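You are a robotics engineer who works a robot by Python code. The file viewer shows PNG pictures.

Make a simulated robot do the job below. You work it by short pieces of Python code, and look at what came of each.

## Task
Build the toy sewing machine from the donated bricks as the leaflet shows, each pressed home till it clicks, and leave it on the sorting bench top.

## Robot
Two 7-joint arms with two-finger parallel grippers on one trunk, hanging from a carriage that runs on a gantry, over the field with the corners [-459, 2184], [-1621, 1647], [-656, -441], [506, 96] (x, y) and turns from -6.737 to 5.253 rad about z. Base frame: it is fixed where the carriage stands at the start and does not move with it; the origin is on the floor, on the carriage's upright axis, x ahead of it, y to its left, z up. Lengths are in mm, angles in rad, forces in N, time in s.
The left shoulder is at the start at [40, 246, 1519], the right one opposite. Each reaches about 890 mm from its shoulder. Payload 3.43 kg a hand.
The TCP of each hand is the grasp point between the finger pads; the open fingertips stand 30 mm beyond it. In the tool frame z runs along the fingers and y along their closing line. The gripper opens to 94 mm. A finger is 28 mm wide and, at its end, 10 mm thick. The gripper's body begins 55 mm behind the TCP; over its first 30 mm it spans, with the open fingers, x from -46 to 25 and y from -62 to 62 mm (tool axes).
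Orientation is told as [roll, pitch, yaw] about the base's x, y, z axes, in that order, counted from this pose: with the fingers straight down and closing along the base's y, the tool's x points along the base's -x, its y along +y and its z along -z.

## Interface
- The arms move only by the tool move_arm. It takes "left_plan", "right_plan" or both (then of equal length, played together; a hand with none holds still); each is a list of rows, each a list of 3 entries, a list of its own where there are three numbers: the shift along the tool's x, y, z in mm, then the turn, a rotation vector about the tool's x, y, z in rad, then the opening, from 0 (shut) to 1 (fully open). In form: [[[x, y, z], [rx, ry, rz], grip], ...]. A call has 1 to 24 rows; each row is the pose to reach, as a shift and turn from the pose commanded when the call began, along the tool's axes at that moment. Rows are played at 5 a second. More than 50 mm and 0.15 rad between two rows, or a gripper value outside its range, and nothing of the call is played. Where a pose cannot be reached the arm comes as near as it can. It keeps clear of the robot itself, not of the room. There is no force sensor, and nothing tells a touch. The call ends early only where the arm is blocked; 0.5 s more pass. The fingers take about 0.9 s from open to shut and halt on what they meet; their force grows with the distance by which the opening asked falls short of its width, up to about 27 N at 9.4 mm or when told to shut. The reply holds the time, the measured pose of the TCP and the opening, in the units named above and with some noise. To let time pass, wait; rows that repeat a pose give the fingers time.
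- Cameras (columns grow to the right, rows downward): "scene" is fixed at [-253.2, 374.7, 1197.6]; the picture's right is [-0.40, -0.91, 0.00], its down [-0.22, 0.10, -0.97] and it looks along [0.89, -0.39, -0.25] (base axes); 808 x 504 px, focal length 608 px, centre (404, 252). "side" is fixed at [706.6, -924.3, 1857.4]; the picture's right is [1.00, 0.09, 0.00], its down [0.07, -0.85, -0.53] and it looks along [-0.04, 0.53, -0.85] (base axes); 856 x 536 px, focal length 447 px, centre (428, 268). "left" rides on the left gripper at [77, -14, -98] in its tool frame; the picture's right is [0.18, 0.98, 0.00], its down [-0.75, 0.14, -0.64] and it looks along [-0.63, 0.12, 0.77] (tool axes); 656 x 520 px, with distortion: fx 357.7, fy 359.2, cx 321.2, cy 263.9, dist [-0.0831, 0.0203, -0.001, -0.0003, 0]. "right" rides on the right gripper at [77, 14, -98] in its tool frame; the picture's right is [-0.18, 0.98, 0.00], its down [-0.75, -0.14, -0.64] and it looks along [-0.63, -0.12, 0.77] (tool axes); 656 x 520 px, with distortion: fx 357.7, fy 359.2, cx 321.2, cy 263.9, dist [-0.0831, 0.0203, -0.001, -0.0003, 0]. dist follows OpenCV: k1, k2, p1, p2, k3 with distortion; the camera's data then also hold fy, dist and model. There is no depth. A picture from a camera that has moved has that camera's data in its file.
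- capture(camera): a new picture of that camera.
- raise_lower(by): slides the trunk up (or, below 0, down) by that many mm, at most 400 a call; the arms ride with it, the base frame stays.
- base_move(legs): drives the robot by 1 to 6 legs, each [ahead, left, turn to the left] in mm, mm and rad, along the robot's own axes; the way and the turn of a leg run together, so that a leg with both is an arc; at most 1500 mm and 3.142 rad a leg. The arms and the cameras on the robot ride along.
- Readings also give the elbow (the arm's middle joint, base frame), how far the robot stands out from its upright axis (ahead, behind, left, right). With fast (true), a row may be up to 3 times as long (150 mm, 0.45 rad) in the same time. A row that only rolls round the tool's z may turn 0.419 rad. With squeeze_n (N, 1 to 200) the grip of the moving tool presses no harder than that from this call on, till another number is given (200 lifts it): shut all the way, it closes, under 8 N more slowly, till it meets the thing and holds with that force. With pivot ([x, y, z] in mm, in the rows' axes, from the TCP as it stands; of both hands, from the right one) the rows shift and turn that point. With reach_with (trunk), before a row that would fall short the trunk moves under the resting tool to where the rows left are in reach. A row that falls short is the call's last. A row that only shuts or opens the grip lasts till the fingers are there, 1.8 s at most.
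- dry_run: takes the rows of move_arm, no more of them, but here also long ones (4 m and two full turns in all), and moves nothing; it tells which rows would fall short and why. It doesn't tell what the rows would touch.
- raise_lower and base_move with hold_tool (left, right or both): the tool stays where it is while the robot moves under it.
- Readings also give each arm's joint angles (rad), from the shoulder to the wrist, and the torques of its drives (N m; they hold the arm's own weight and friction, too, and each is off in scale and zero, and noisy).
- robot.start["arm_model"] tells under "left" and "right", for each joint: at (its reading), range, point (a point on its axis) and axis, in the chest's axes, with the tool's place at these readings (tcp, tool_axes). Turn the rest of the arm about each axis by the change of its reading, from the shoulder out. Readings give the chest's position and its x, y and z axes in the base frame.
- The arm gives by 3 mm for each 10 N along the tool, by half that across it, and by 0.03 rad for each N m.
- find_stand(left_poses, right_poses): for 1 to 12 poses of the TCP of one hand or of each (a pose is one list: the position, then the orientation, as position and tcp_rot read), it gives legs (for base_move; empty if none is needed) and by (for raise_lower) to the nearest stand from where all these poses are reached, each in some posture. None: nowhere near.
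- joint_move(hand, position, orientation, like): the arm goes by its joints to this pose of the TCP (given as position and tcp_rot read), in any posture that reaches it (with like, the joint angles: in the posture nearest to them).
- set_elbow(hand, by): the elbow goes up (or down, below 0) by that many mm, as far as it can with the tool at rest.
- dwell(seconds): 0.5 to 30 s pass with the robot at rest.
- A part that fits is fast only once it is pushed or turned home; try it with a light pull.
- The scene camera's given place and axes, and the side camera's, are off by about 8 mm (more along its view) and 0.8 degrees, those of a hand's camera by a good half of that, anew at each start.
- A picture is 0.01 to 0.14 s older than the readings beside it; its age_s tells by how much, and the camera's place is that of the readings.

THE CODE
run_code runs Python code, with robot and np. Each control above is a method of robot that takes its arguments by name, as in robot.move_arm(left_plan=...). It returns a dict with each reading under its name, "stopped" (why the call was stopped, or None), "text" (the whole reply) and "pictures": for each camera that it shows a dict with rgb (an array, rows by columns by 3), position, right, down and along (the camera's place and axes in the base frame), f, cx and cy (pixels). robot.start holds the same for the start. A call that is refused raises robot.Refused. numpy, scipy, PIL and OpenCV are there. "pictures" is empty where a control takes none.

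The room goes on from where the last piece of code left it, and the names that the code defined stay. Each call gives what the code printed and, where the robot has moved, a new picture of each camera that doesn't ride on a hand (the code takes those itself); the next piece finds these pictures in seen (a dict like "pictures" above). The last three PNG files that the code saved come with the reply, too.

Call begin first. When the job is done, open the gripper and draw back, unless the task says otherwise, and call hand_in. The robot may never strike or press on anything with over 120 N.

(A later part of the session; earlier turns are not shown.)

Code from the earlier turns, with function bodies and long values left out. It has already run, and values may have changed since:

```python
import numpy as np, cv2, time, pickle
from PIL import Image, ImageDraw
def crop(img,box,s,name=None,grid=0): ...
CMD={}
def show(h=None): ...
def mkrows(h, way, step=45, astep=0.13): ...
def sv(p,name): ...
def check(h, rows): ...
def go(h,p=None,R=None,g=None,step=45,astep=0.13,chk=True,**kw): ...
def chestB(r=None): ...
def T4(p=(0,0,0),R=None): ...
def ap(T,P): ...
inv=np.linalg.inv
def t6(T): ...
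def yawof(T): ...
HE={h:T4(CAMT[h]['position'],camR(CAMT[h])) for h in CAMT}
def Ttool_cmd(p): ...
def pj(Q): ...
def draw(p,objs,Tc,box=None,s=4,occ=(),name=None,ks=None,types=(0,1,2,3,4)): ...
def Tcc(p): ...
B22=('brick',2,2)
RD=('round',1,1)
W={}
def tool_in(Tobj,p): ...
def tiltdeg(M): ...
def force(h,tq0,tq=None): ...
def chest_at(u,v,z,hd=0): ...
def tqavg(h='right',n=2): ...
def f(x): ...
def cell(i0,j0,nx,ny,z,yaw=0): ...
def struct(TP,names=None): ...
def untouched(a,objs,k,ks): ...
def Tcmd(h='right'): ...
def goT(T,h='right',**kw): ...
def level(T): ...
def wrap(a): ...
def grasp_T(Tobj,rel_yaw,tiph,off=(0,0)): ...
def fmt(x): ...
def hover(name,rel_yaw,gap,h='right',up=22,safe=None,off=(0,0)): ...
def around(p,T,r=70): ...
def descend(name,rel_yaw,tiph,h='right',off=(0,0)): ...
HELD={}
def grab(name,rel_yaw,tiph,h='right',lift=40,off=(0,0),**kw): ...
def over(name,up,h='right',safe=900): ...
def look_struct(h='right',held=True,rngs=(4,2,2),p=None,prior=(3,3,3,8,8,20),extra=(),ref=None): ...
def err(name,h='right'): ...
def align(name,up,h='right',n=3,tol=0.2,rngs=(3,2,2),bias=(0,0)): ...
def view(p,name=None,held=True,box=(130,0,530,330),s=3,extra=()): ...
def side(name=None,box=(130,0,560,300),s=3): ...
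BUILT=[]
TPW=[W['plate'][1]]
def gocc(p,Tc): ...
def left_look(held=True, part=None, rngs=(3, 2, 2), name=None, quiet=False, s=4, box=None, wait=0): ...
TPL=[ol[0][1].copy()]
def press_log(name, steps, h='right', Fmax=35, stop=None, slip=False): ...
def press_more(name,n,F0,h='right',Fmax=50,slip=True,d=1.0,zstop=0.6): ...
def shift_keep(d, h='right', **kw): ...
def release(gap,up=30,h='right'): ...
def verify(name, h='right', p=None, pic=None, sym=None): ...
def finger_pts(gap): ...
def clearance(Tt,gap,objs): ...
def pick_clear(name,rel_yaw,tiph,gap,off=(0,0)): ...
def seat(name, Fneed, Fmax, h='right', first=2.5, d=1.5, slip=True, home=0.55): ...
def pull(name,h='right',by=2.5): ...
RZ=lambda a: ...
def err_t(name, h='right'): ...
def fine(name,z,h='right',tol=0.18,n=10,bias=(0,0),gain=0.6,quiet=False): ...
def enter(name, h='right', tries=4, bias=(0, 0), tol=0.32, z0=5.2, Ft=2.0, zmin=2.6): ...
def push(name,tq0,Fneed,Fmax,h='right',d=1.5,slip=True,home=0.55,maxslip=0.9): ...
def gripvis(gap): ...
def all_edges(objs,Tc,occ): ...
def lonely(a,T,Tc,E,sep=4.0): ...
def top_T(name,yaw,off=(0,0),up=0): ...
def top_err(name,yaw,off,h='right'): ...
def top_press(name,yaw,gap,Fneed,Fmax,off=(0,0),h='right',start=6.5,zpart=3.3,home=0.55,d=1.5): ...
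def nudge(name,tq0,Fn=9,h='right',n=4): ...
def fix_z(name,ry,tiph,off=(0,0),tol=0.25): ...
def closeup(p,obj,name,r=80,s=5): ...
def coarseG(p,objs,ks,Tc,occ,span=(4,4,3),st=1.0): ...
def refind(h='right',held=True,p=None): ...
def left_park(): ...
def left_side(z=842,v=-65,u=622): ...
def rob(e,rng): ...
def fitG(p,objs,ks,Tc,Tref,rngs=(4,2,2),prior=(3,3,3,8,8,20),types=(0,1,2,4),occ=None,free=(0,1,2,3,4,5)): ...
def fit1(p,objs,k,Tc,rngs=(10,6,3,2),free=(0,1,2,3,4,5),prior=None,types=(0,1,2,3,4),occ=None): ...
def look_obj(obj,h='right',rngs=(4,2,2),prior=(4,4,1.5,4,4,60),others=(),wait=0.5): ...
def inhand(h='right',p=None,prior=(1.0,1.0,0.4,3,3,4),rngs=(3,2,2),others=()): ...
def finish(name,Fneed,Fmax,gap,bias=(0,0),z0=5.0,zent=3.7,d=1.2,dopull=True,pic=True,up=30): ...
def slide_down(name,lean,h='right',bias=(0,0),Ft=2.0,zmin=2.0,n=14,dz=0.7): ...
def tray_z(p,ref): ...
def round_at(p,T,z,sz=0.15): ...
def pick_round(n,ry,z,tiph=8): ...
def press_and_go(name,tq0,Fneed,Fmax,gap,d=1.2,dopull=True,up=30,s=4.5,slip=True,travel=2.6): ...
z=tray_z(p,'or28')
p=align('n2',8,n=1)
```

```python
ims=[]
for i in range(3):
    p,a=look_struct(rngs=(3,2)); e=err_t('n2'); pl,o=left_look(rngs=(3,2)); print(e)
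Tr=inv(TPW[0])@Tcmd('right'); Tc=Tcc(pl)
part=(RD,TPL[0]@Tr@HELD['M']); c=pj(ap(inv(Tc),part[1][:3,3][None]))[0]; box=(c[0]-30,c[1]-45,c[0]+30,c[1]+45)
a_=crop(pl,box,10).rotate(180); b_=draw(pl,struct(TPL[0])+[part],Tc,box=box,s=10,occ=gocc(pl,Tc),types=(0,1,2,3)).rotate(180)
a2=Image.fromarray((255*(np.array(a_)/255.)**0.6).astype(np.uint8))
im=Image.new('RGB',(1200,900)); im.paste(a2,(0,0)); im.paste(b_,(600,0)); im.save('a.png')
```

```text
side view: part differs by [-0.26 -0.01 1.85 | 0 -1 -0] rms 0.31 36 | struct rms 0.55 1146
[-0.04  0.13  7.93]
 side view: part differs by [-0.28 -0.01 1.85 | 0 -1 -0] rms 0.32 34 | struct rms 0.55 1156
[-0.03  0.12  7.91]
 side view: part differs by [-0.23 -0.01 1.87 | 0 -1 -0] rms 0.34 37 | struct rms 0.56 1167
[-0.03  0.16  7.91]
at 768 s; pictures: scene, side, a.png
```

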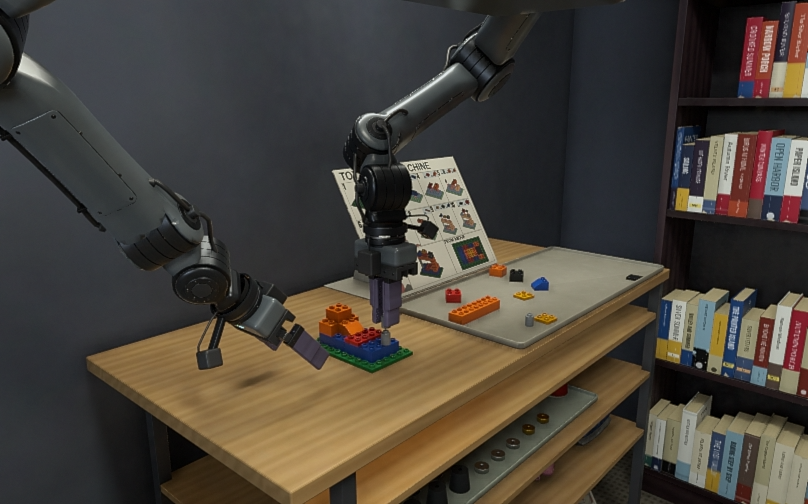

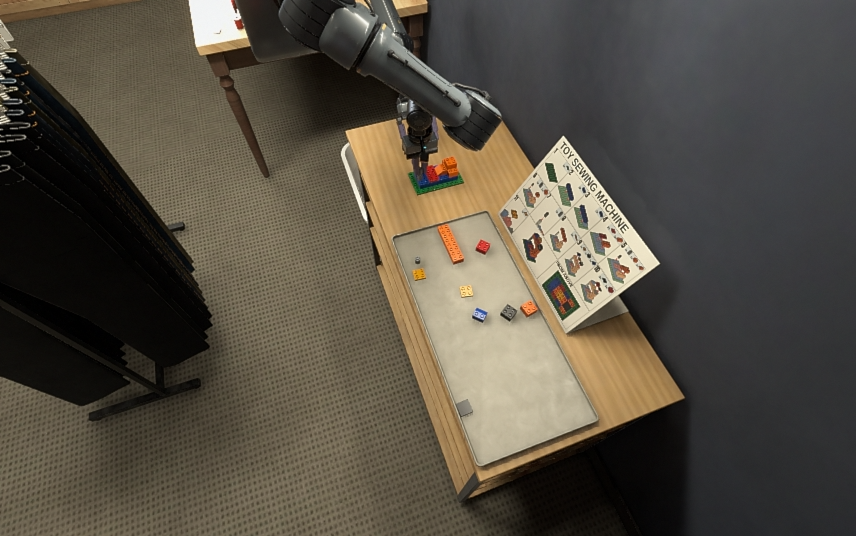

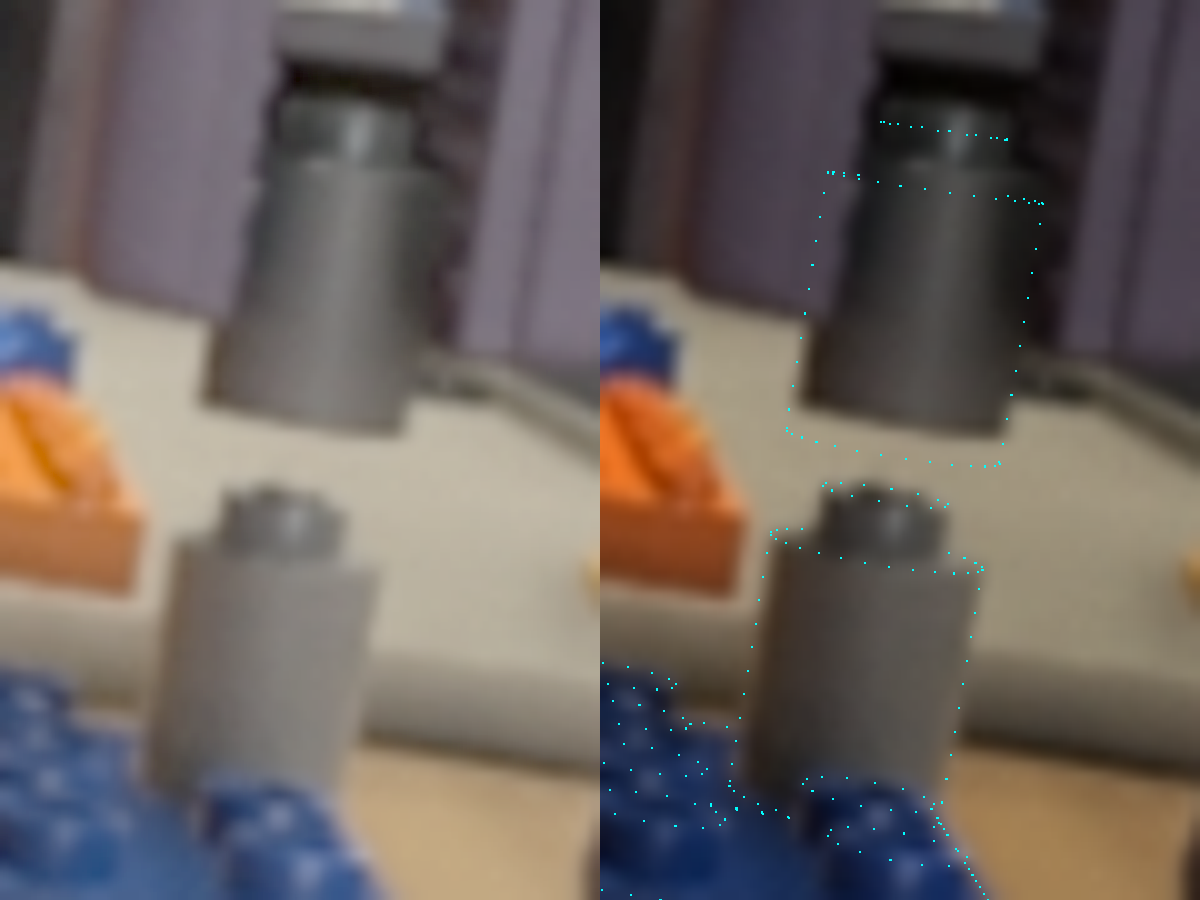

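```python
def fuse(dz,zc=10):
    # slide the held part along the hand camera's ray so that it rises by dz
    M=HELD['M']; c=HE['right'][:3,3]; q=ap(M,[[0,0,zc]])[0]; r=(c-q); r=r/(r@M[:3,2])
    HELD['M']=T4(r*dz)@M; HELD['M0']=HELD['M']; print('in hand now',fmt(t6(inv(HELD['ideal'])@HELD['M'])))
fuse(1.45)
p=fine('n2',6.0,bias=(-0.0,0.1),n=5); view(p,'b.png',box=(260,120,380,260),s=7); pl,o=left_look(name='a.png',s=4.5,rngs=(3,2))
```

```text
in hand now [-0.01 -0.45 1.26 | 0 -0 0]
 fine (-0.22 -0.84 3.36) (-0.62 -0.14 0.01) (-0.57 -0.23 0.09) (0.27 0.49 0.08) (0.20 0.50 0.05) (0.14 -0.90 0.06) | [0.29 -0.63 6.06 | 2 0 -4] rms 0.32
 side view: part differs by [-0.20 -0.00 0.45 | 0 1 0] rms 0.4 33 | struct rms 0.55 1156
at 772 s; pictures: scene, side, b.png, a.png
```

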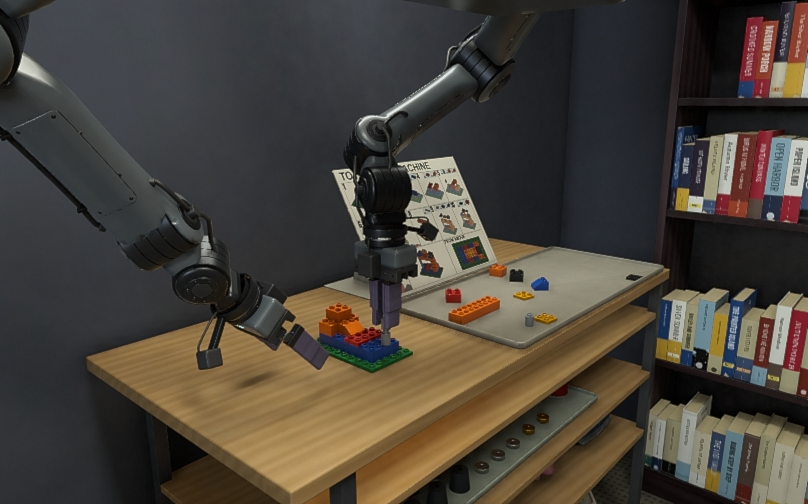

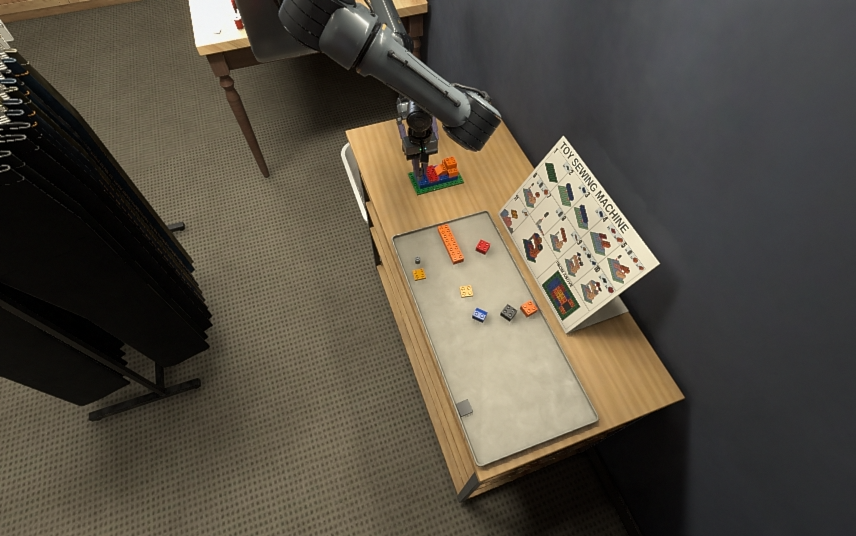

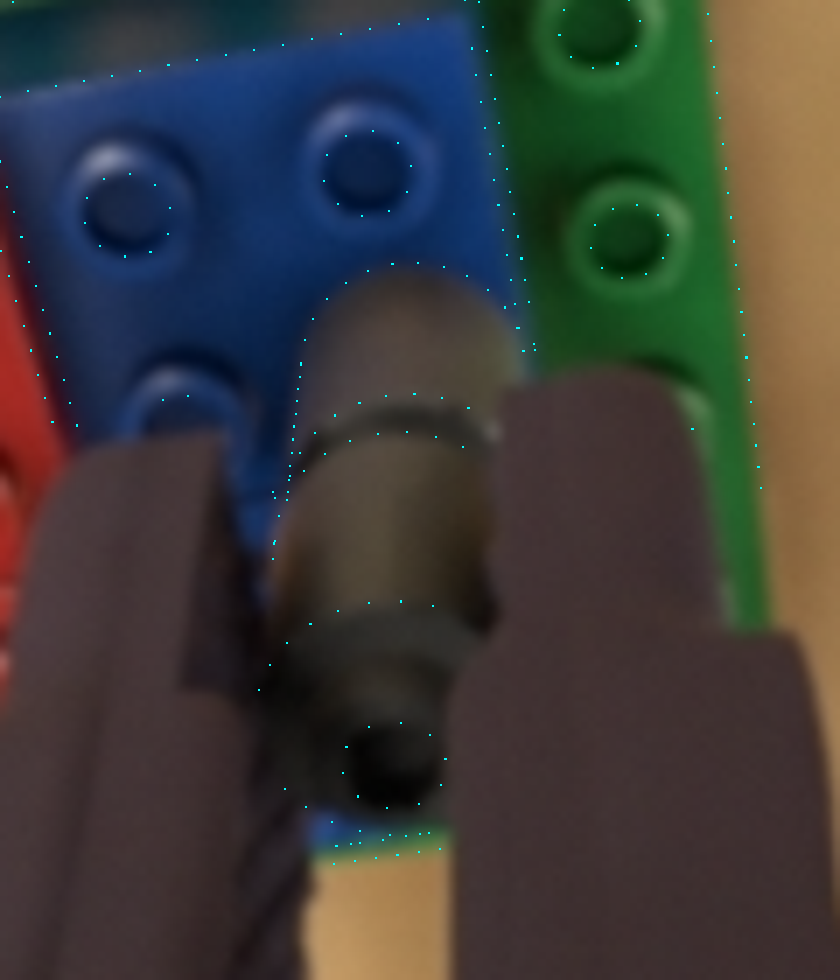

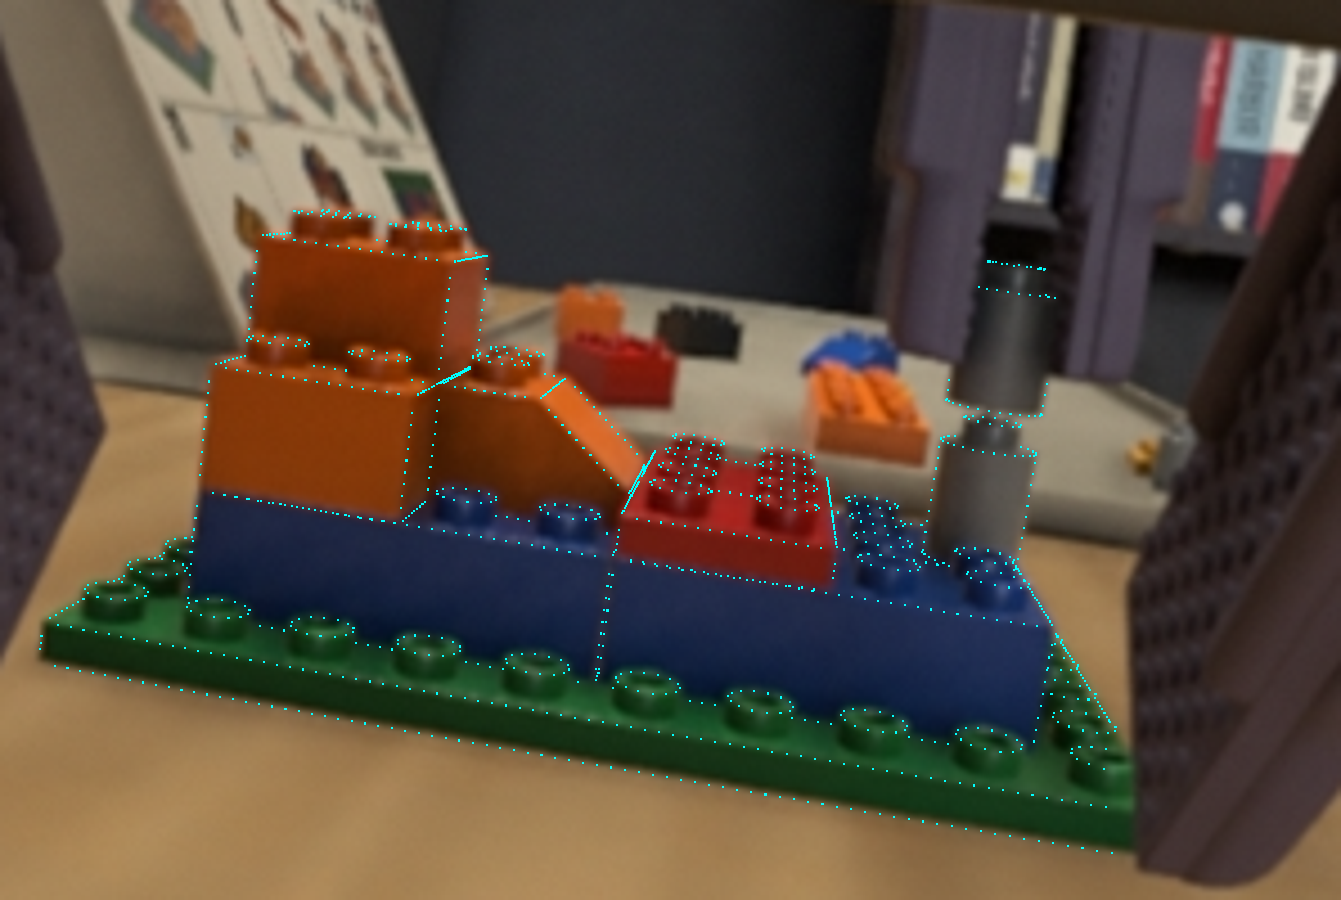

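```python
tq0,F=enter('n2',bias=(0.0,0.1),z0=5.0,zmin=2.0,Ft=1.8); print(err_t('n2'),F)
pl,o=left_look(name='a.png',s=4.5,rngs=(3,2))
```

```text
fine (0.13 -0.91 1.03) (-0.58 -0.17 -0.02) (0.26 0.52 0.03) (0.20 0.51 -0.01) (-0.61 -0.18 -0.04) | [-0.46 0.08 4.96 | 3 0 -3] rms 0.34
 down (0.08 0.03 4.29 F-0.2) (0.12 -0.02 4.28 F0.1) (-0.05 -0.11 3.35 F0.9) (-0.03 -0.10 2.96 F2.8)
[-0.03 -0.    2.96] [-0.15  0.02  2.83]
 side view: part differs by [-0.18 -0.00 0.20 | 0 -2 -0] rms 0.58 25 | struct rms 0.55 1153
at 781 s; pictures: scene, side, a.png
```

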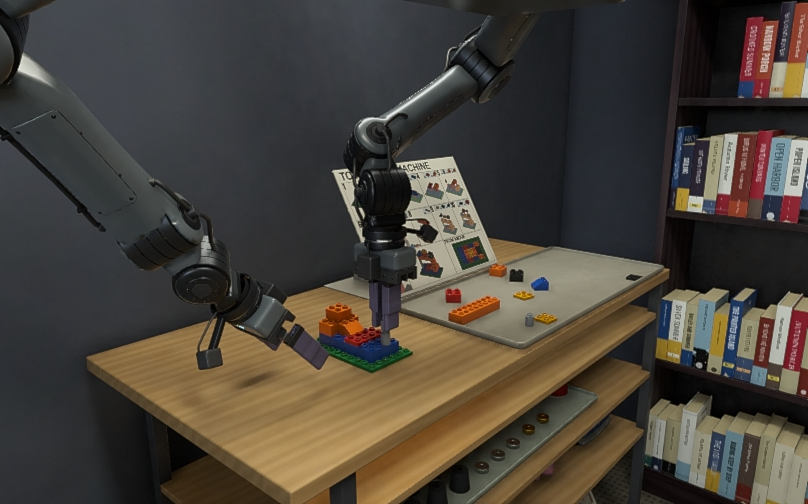

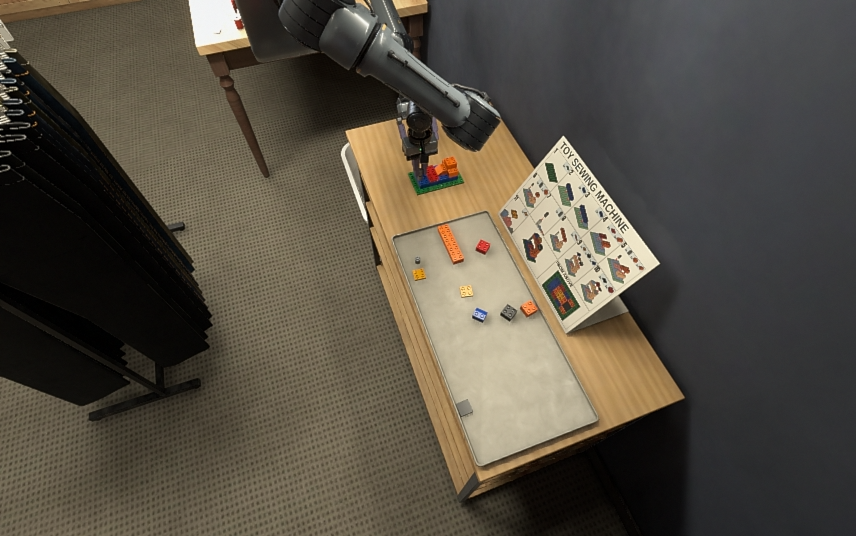

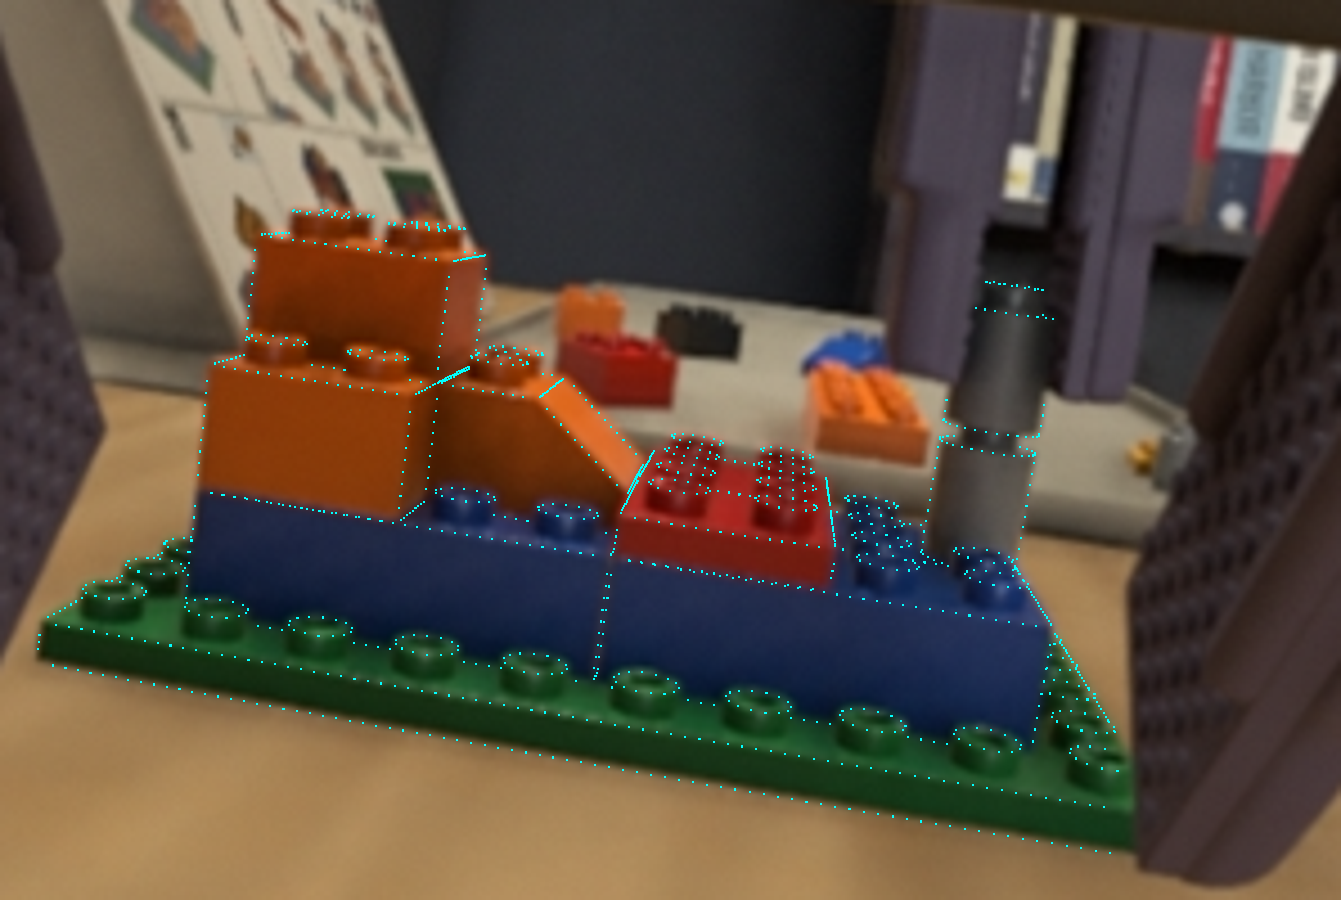

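```python
ok=press_and_go('n2',tq0,17,24,28,d=1.0,dopull=False,slip=False,travel=2.5); print(ok,BUILT)
```

```text
(-0.03 -0.01 2.89) F 4.2 give 1.7 slip 0.00 rms 0.34
   (-0.09 -0.03 1.75) F 5.6 give 1.7 slip 0.00 rms 0.32
   (-0.08 -0.02 1.13) F 5.5 give 2.1 slip 0.00 rms 0.32
   (-0.09 -0.02 0.12) F 5.4 give 2.1 slip 0.00 rms 0.31
   (-0.09 -0.04 -0.15) F 7.1 give 2.8 slip 0.00 rms 0.31
   (-0.00 -0.06 -0.16) F 11.5 give 3.7 slip 0.00 rms 0.3
   (-0.02 -0.08 -0.19) F 14.7 give 4.8 slip 0.00 rms 0.32
   (-0.02 -0.08 -0.20) F 18.4 give 5.8 slip 0.00 rms 0.32
  unloaded [0.11 0.10 -0.12 | 3 -0 -3] F [ 0.  -0.1  0.7] HOME
verify n2 [0.07 0.00 -0.88 | -12 6 -0] rms 0.51 41 | rest 0.32 689 plate at [ 622.22 -209.99  778.36] -0.007
True ['A', 'B', 'C', 'D', 'r1', 'r2', 'o24', 'oS', 'o1', 'n1', 'n2']
at 793 s; pictures: scene, side, b.png, a.png
```

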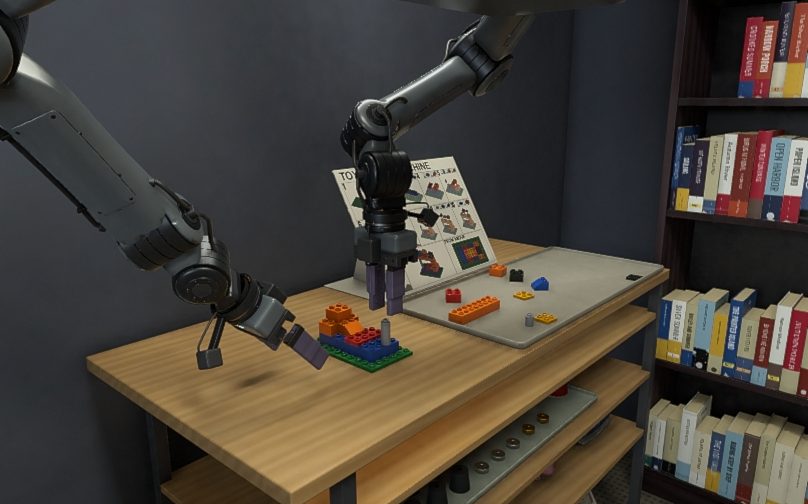

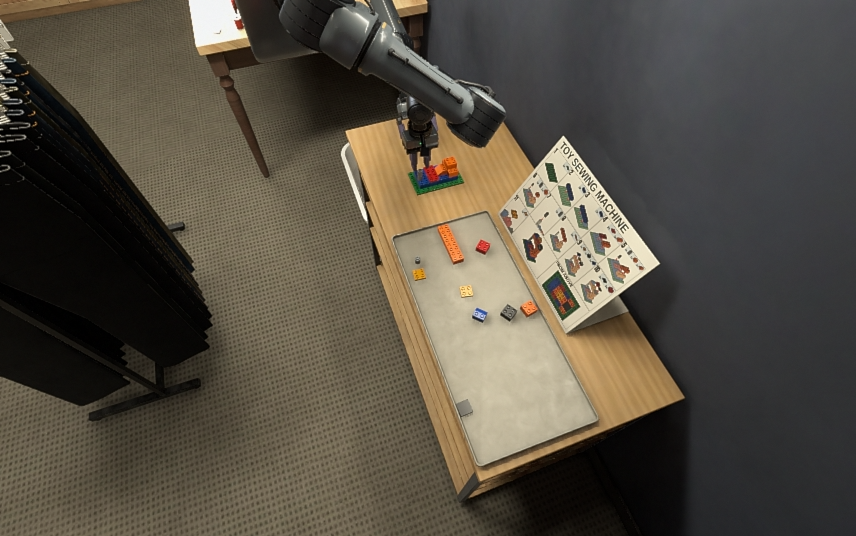

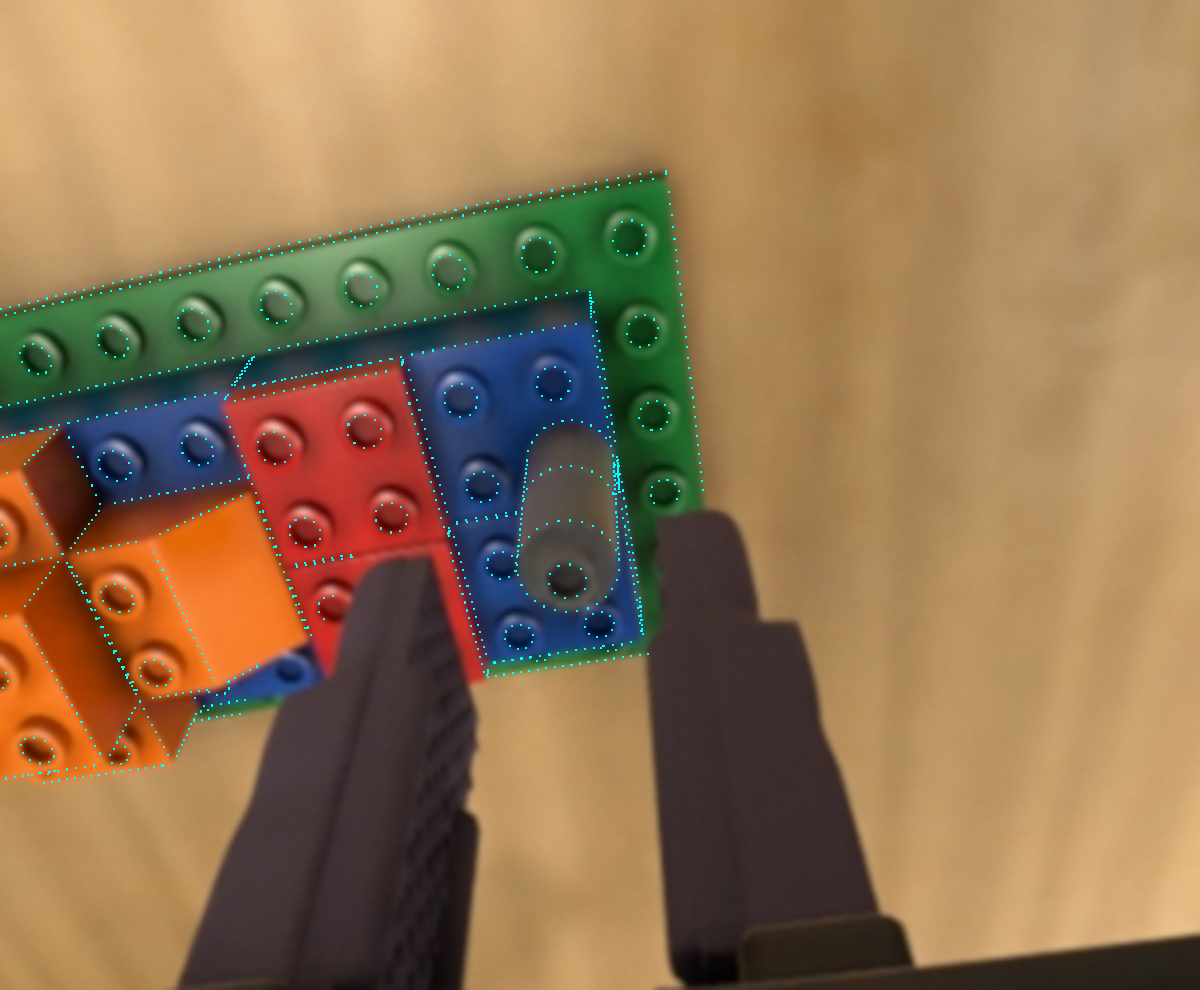

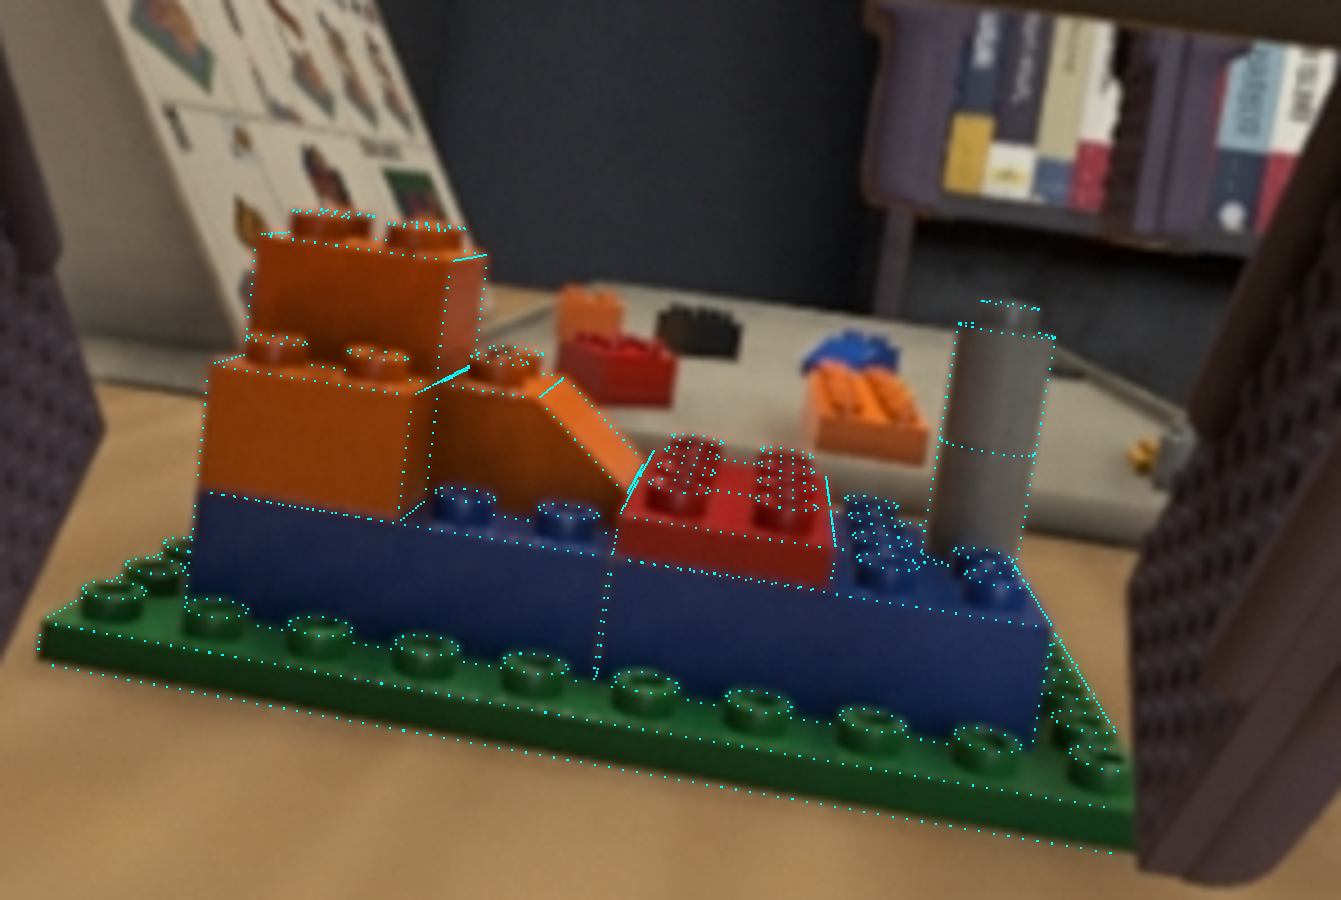

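```python
for n,rys in [('or22b',(0,np.pi/2,-np.pi/2)),('blk',(0,np.pi/2,-np.pi/2)),('bluS',(0,np.pi))]:
    for ry in rys:
        print(n,round(ry,2),pick_clear(n,ry,8,46))
        T=grasp_T(level(W[n][1]),ry,8)
        way=[([CMD['right'][0][0],CMD['right'][0][1],930],None,None),([T[0,3],T[1,3],930],T[:3,:3],None),(T[:3,3],None,None)]
        print('   ',check('right',mkrows('right',way))[:330])
print(chestB()[0])
```

```text
or22b 0 (0.18, [(22.6, 'blk'), (85.2, 'bluS'), (117.6, 'yelB')])
    every row is in reach
or22b 1.57 (1.75, [(0.2, 'blk'), (68.7, 'bluS'), (119.3, 'yelB')])
    every row is in reach
or22b -1.57 (-1.39, [(0.2, 'blk'), (68.7, 'bluS'), (119.3, 'yelB')])
    every row is in reach
blk 0 (0.54, [(12.3, 'or22b'), (20.7, 'bluS'), (70.7, 'yelB')])
    every row is in reach
blk 1.57 (2.11, [(1.2, 'or22b'), (31.0, 'bluS'), (93.3, 'yelB')])
    every row is in reach
blk -1.57 (-1.03, [(1.2, 'or22b'), (31.0, 'bluS'), (93.3, 'yelB')])
    every row is in reach
bluS 0 (-2.4, [(16.8, 'blk'), (28.9, 'yelB'), (72.6, 'or22b')])
    every row is in reach
bluS 3.14 (0.74, [(16.8, 'blk'), (28.9, 'yelB'), (72.6, 'or22b')])
    every row is in reach
[ 300.7  -116.19 1445.1 ]
at 793 s; pictures: scene, side
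```

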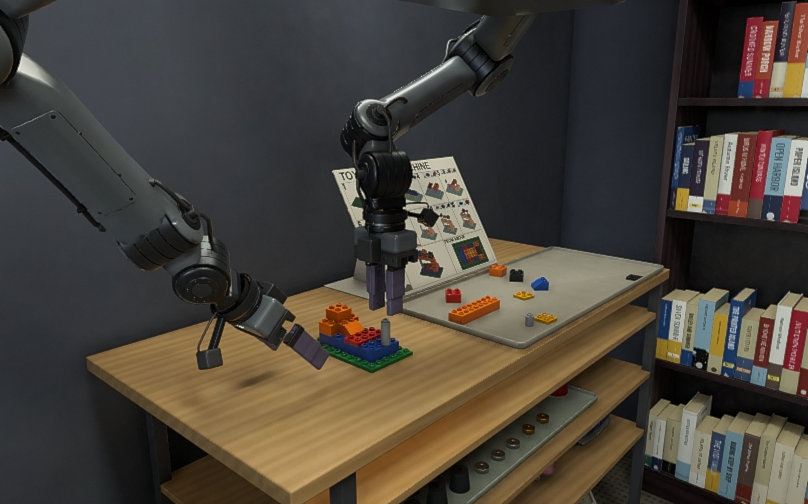

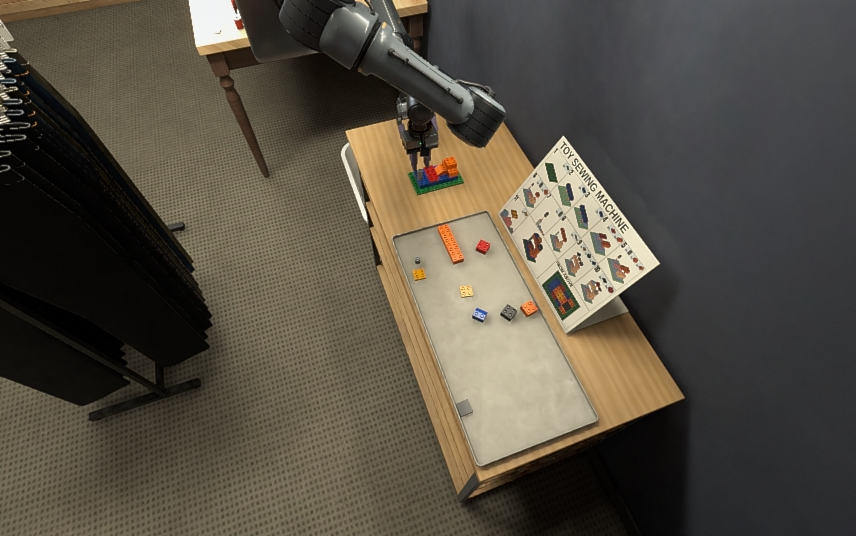

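```python
p=hover('or22b',0,46,safe=930); closeup(p,W['or22b'],'c.png'); sv(p,'d.png'); show('right')
```

```text
hover or22b [ 691.35 -735.97  783.86] 0.185 moved [1.28 2.10 2.36 | -1 -5 6] rms 0.19 132
right pos [ 689.23 -739.    857.8 ] rpy [0.001, 0.002, 0.175] gap 45.5 cmd-meas [1.23 0.74 0.2 ] q [0.873, 1.012, -1.669, 0.798, -0.808, 0.192, 1.276]
at 797 s; pictures: scene, side, c.png, d.png
```

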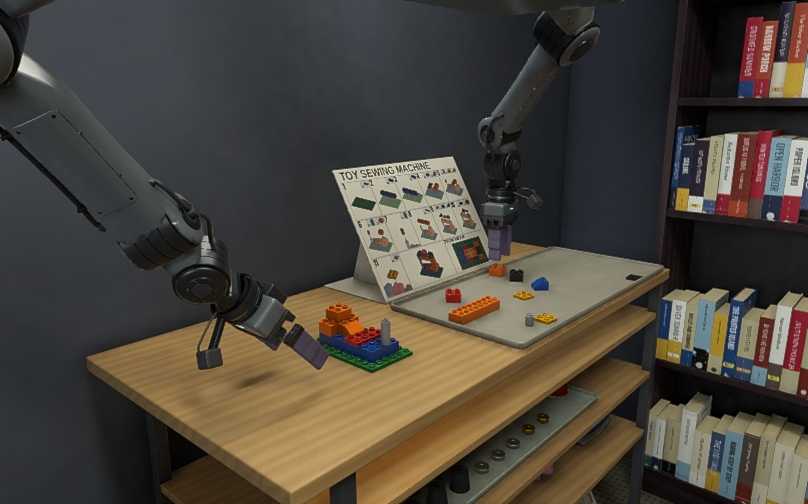

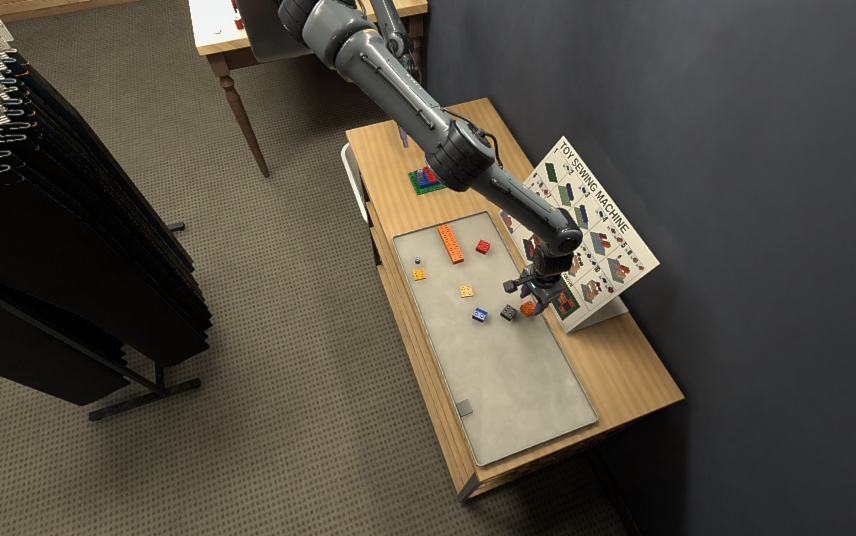

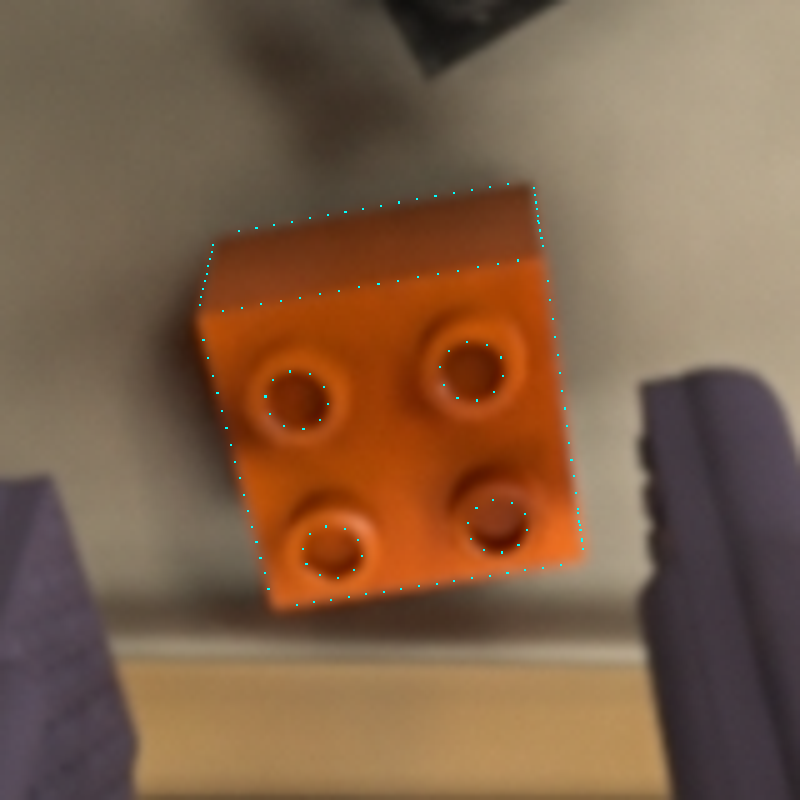

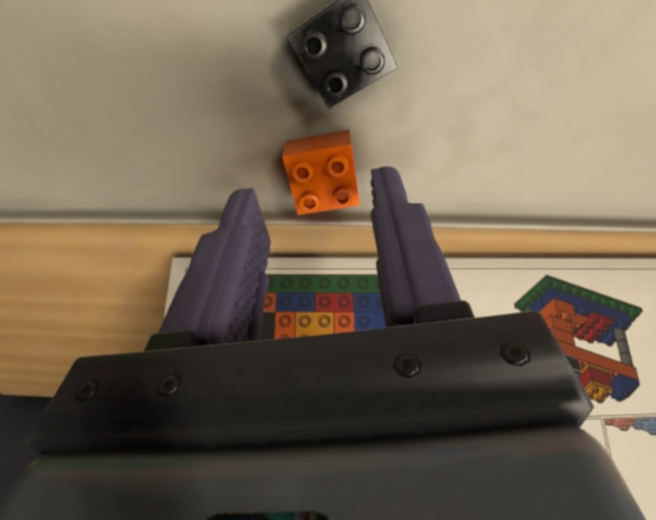

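```python
p=descend('or22b',0,8); fix_z('or22b',0,8)
p=grab('or22b',0,8,lift=60); W.pop('or22b'); closeup(p,(B22,Ttool_cmd(p)@HELD['M']),'c.png')
HELD['sym']=RZ(np.pi/2)
```

```text
at grasp: tool off by [-0.17 0.25 -0.72 | 0 0 -4] rms 0.27 119
 at grasp [-0.13 0.30 0.29 | 0 0 -3] 0.27
 at grasp [-0.15 0.20 0.25 | 0 0 -2] 0.26
in hand vs ideal [0.51 -0.06 -0.31 | -1 3 0] rms 0.32 94 gap 30.2
at 806 s; pictures: scene, side, c.png
```

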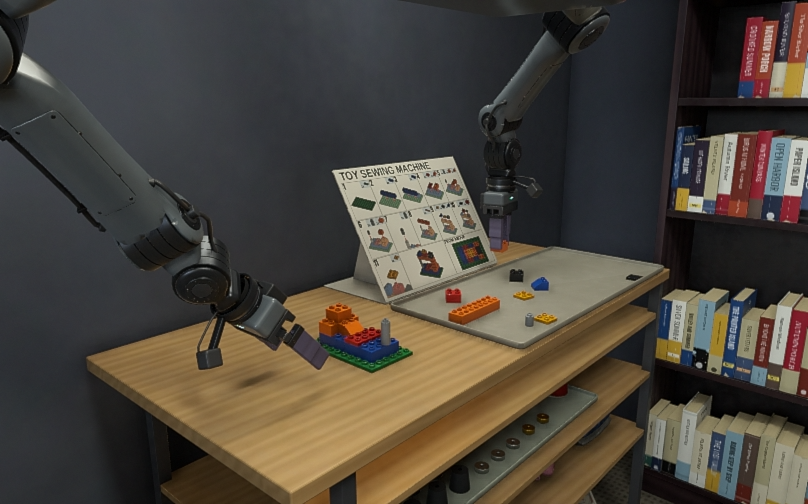

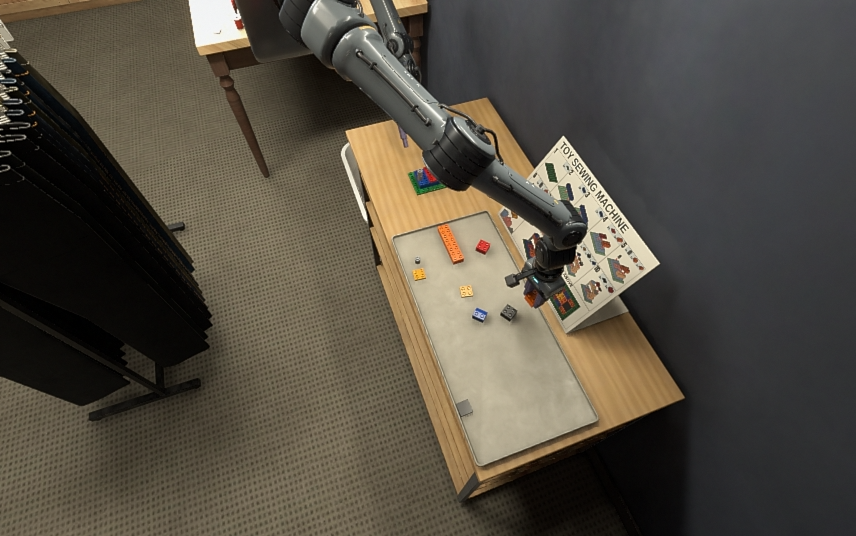

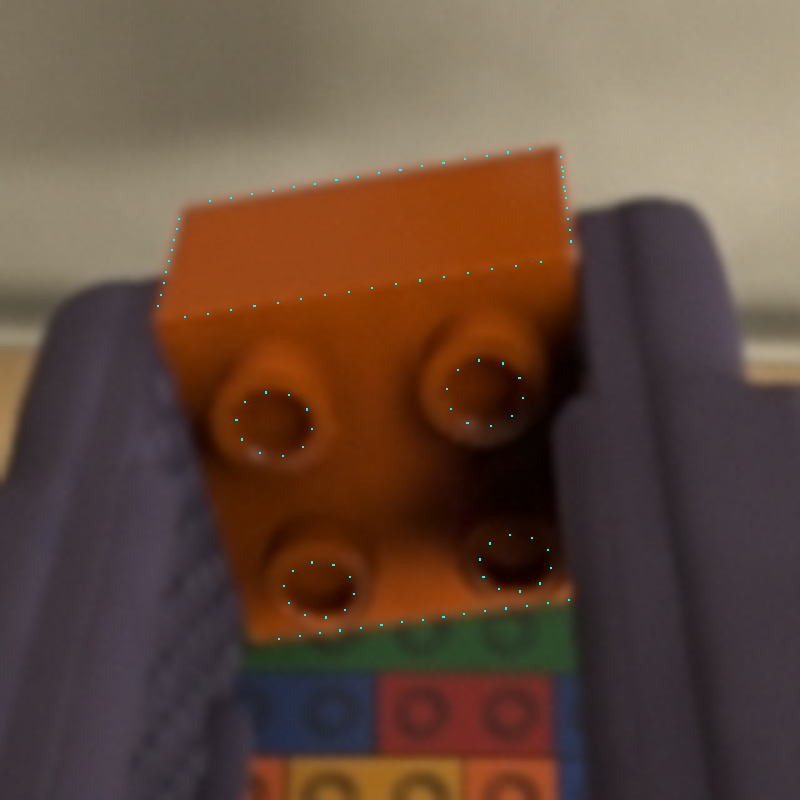

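```python
go('right',[620,-700,940],step=35)
over('o2',16,safe=940); p=refind(); p=align('o2',8,n=1); view(p,'b.png'); pl,o=left_look(name='a.png',s=4.5,rngs=(4,3,2))
print(err_t('o2'))
```

```text
refind [ 1. -1.  1.] rms 0.39 729 [ 622.84 -210.25  778.05] -0.009
 align [0.44 0.48 16.34 | 1 2 2] rms 0.39 728
 align [0.55 -0.21 7.96 | 1 1 2] rms 0.41 710
 side view: part differs by [-0.22 -0.02 0.31 | 0 3 -0] rms 0.5 46 | struct rms 0.56 1087
[0.06 0.38 7.96]
at 813 s; pictures: scene, side, b.png, a.png
```

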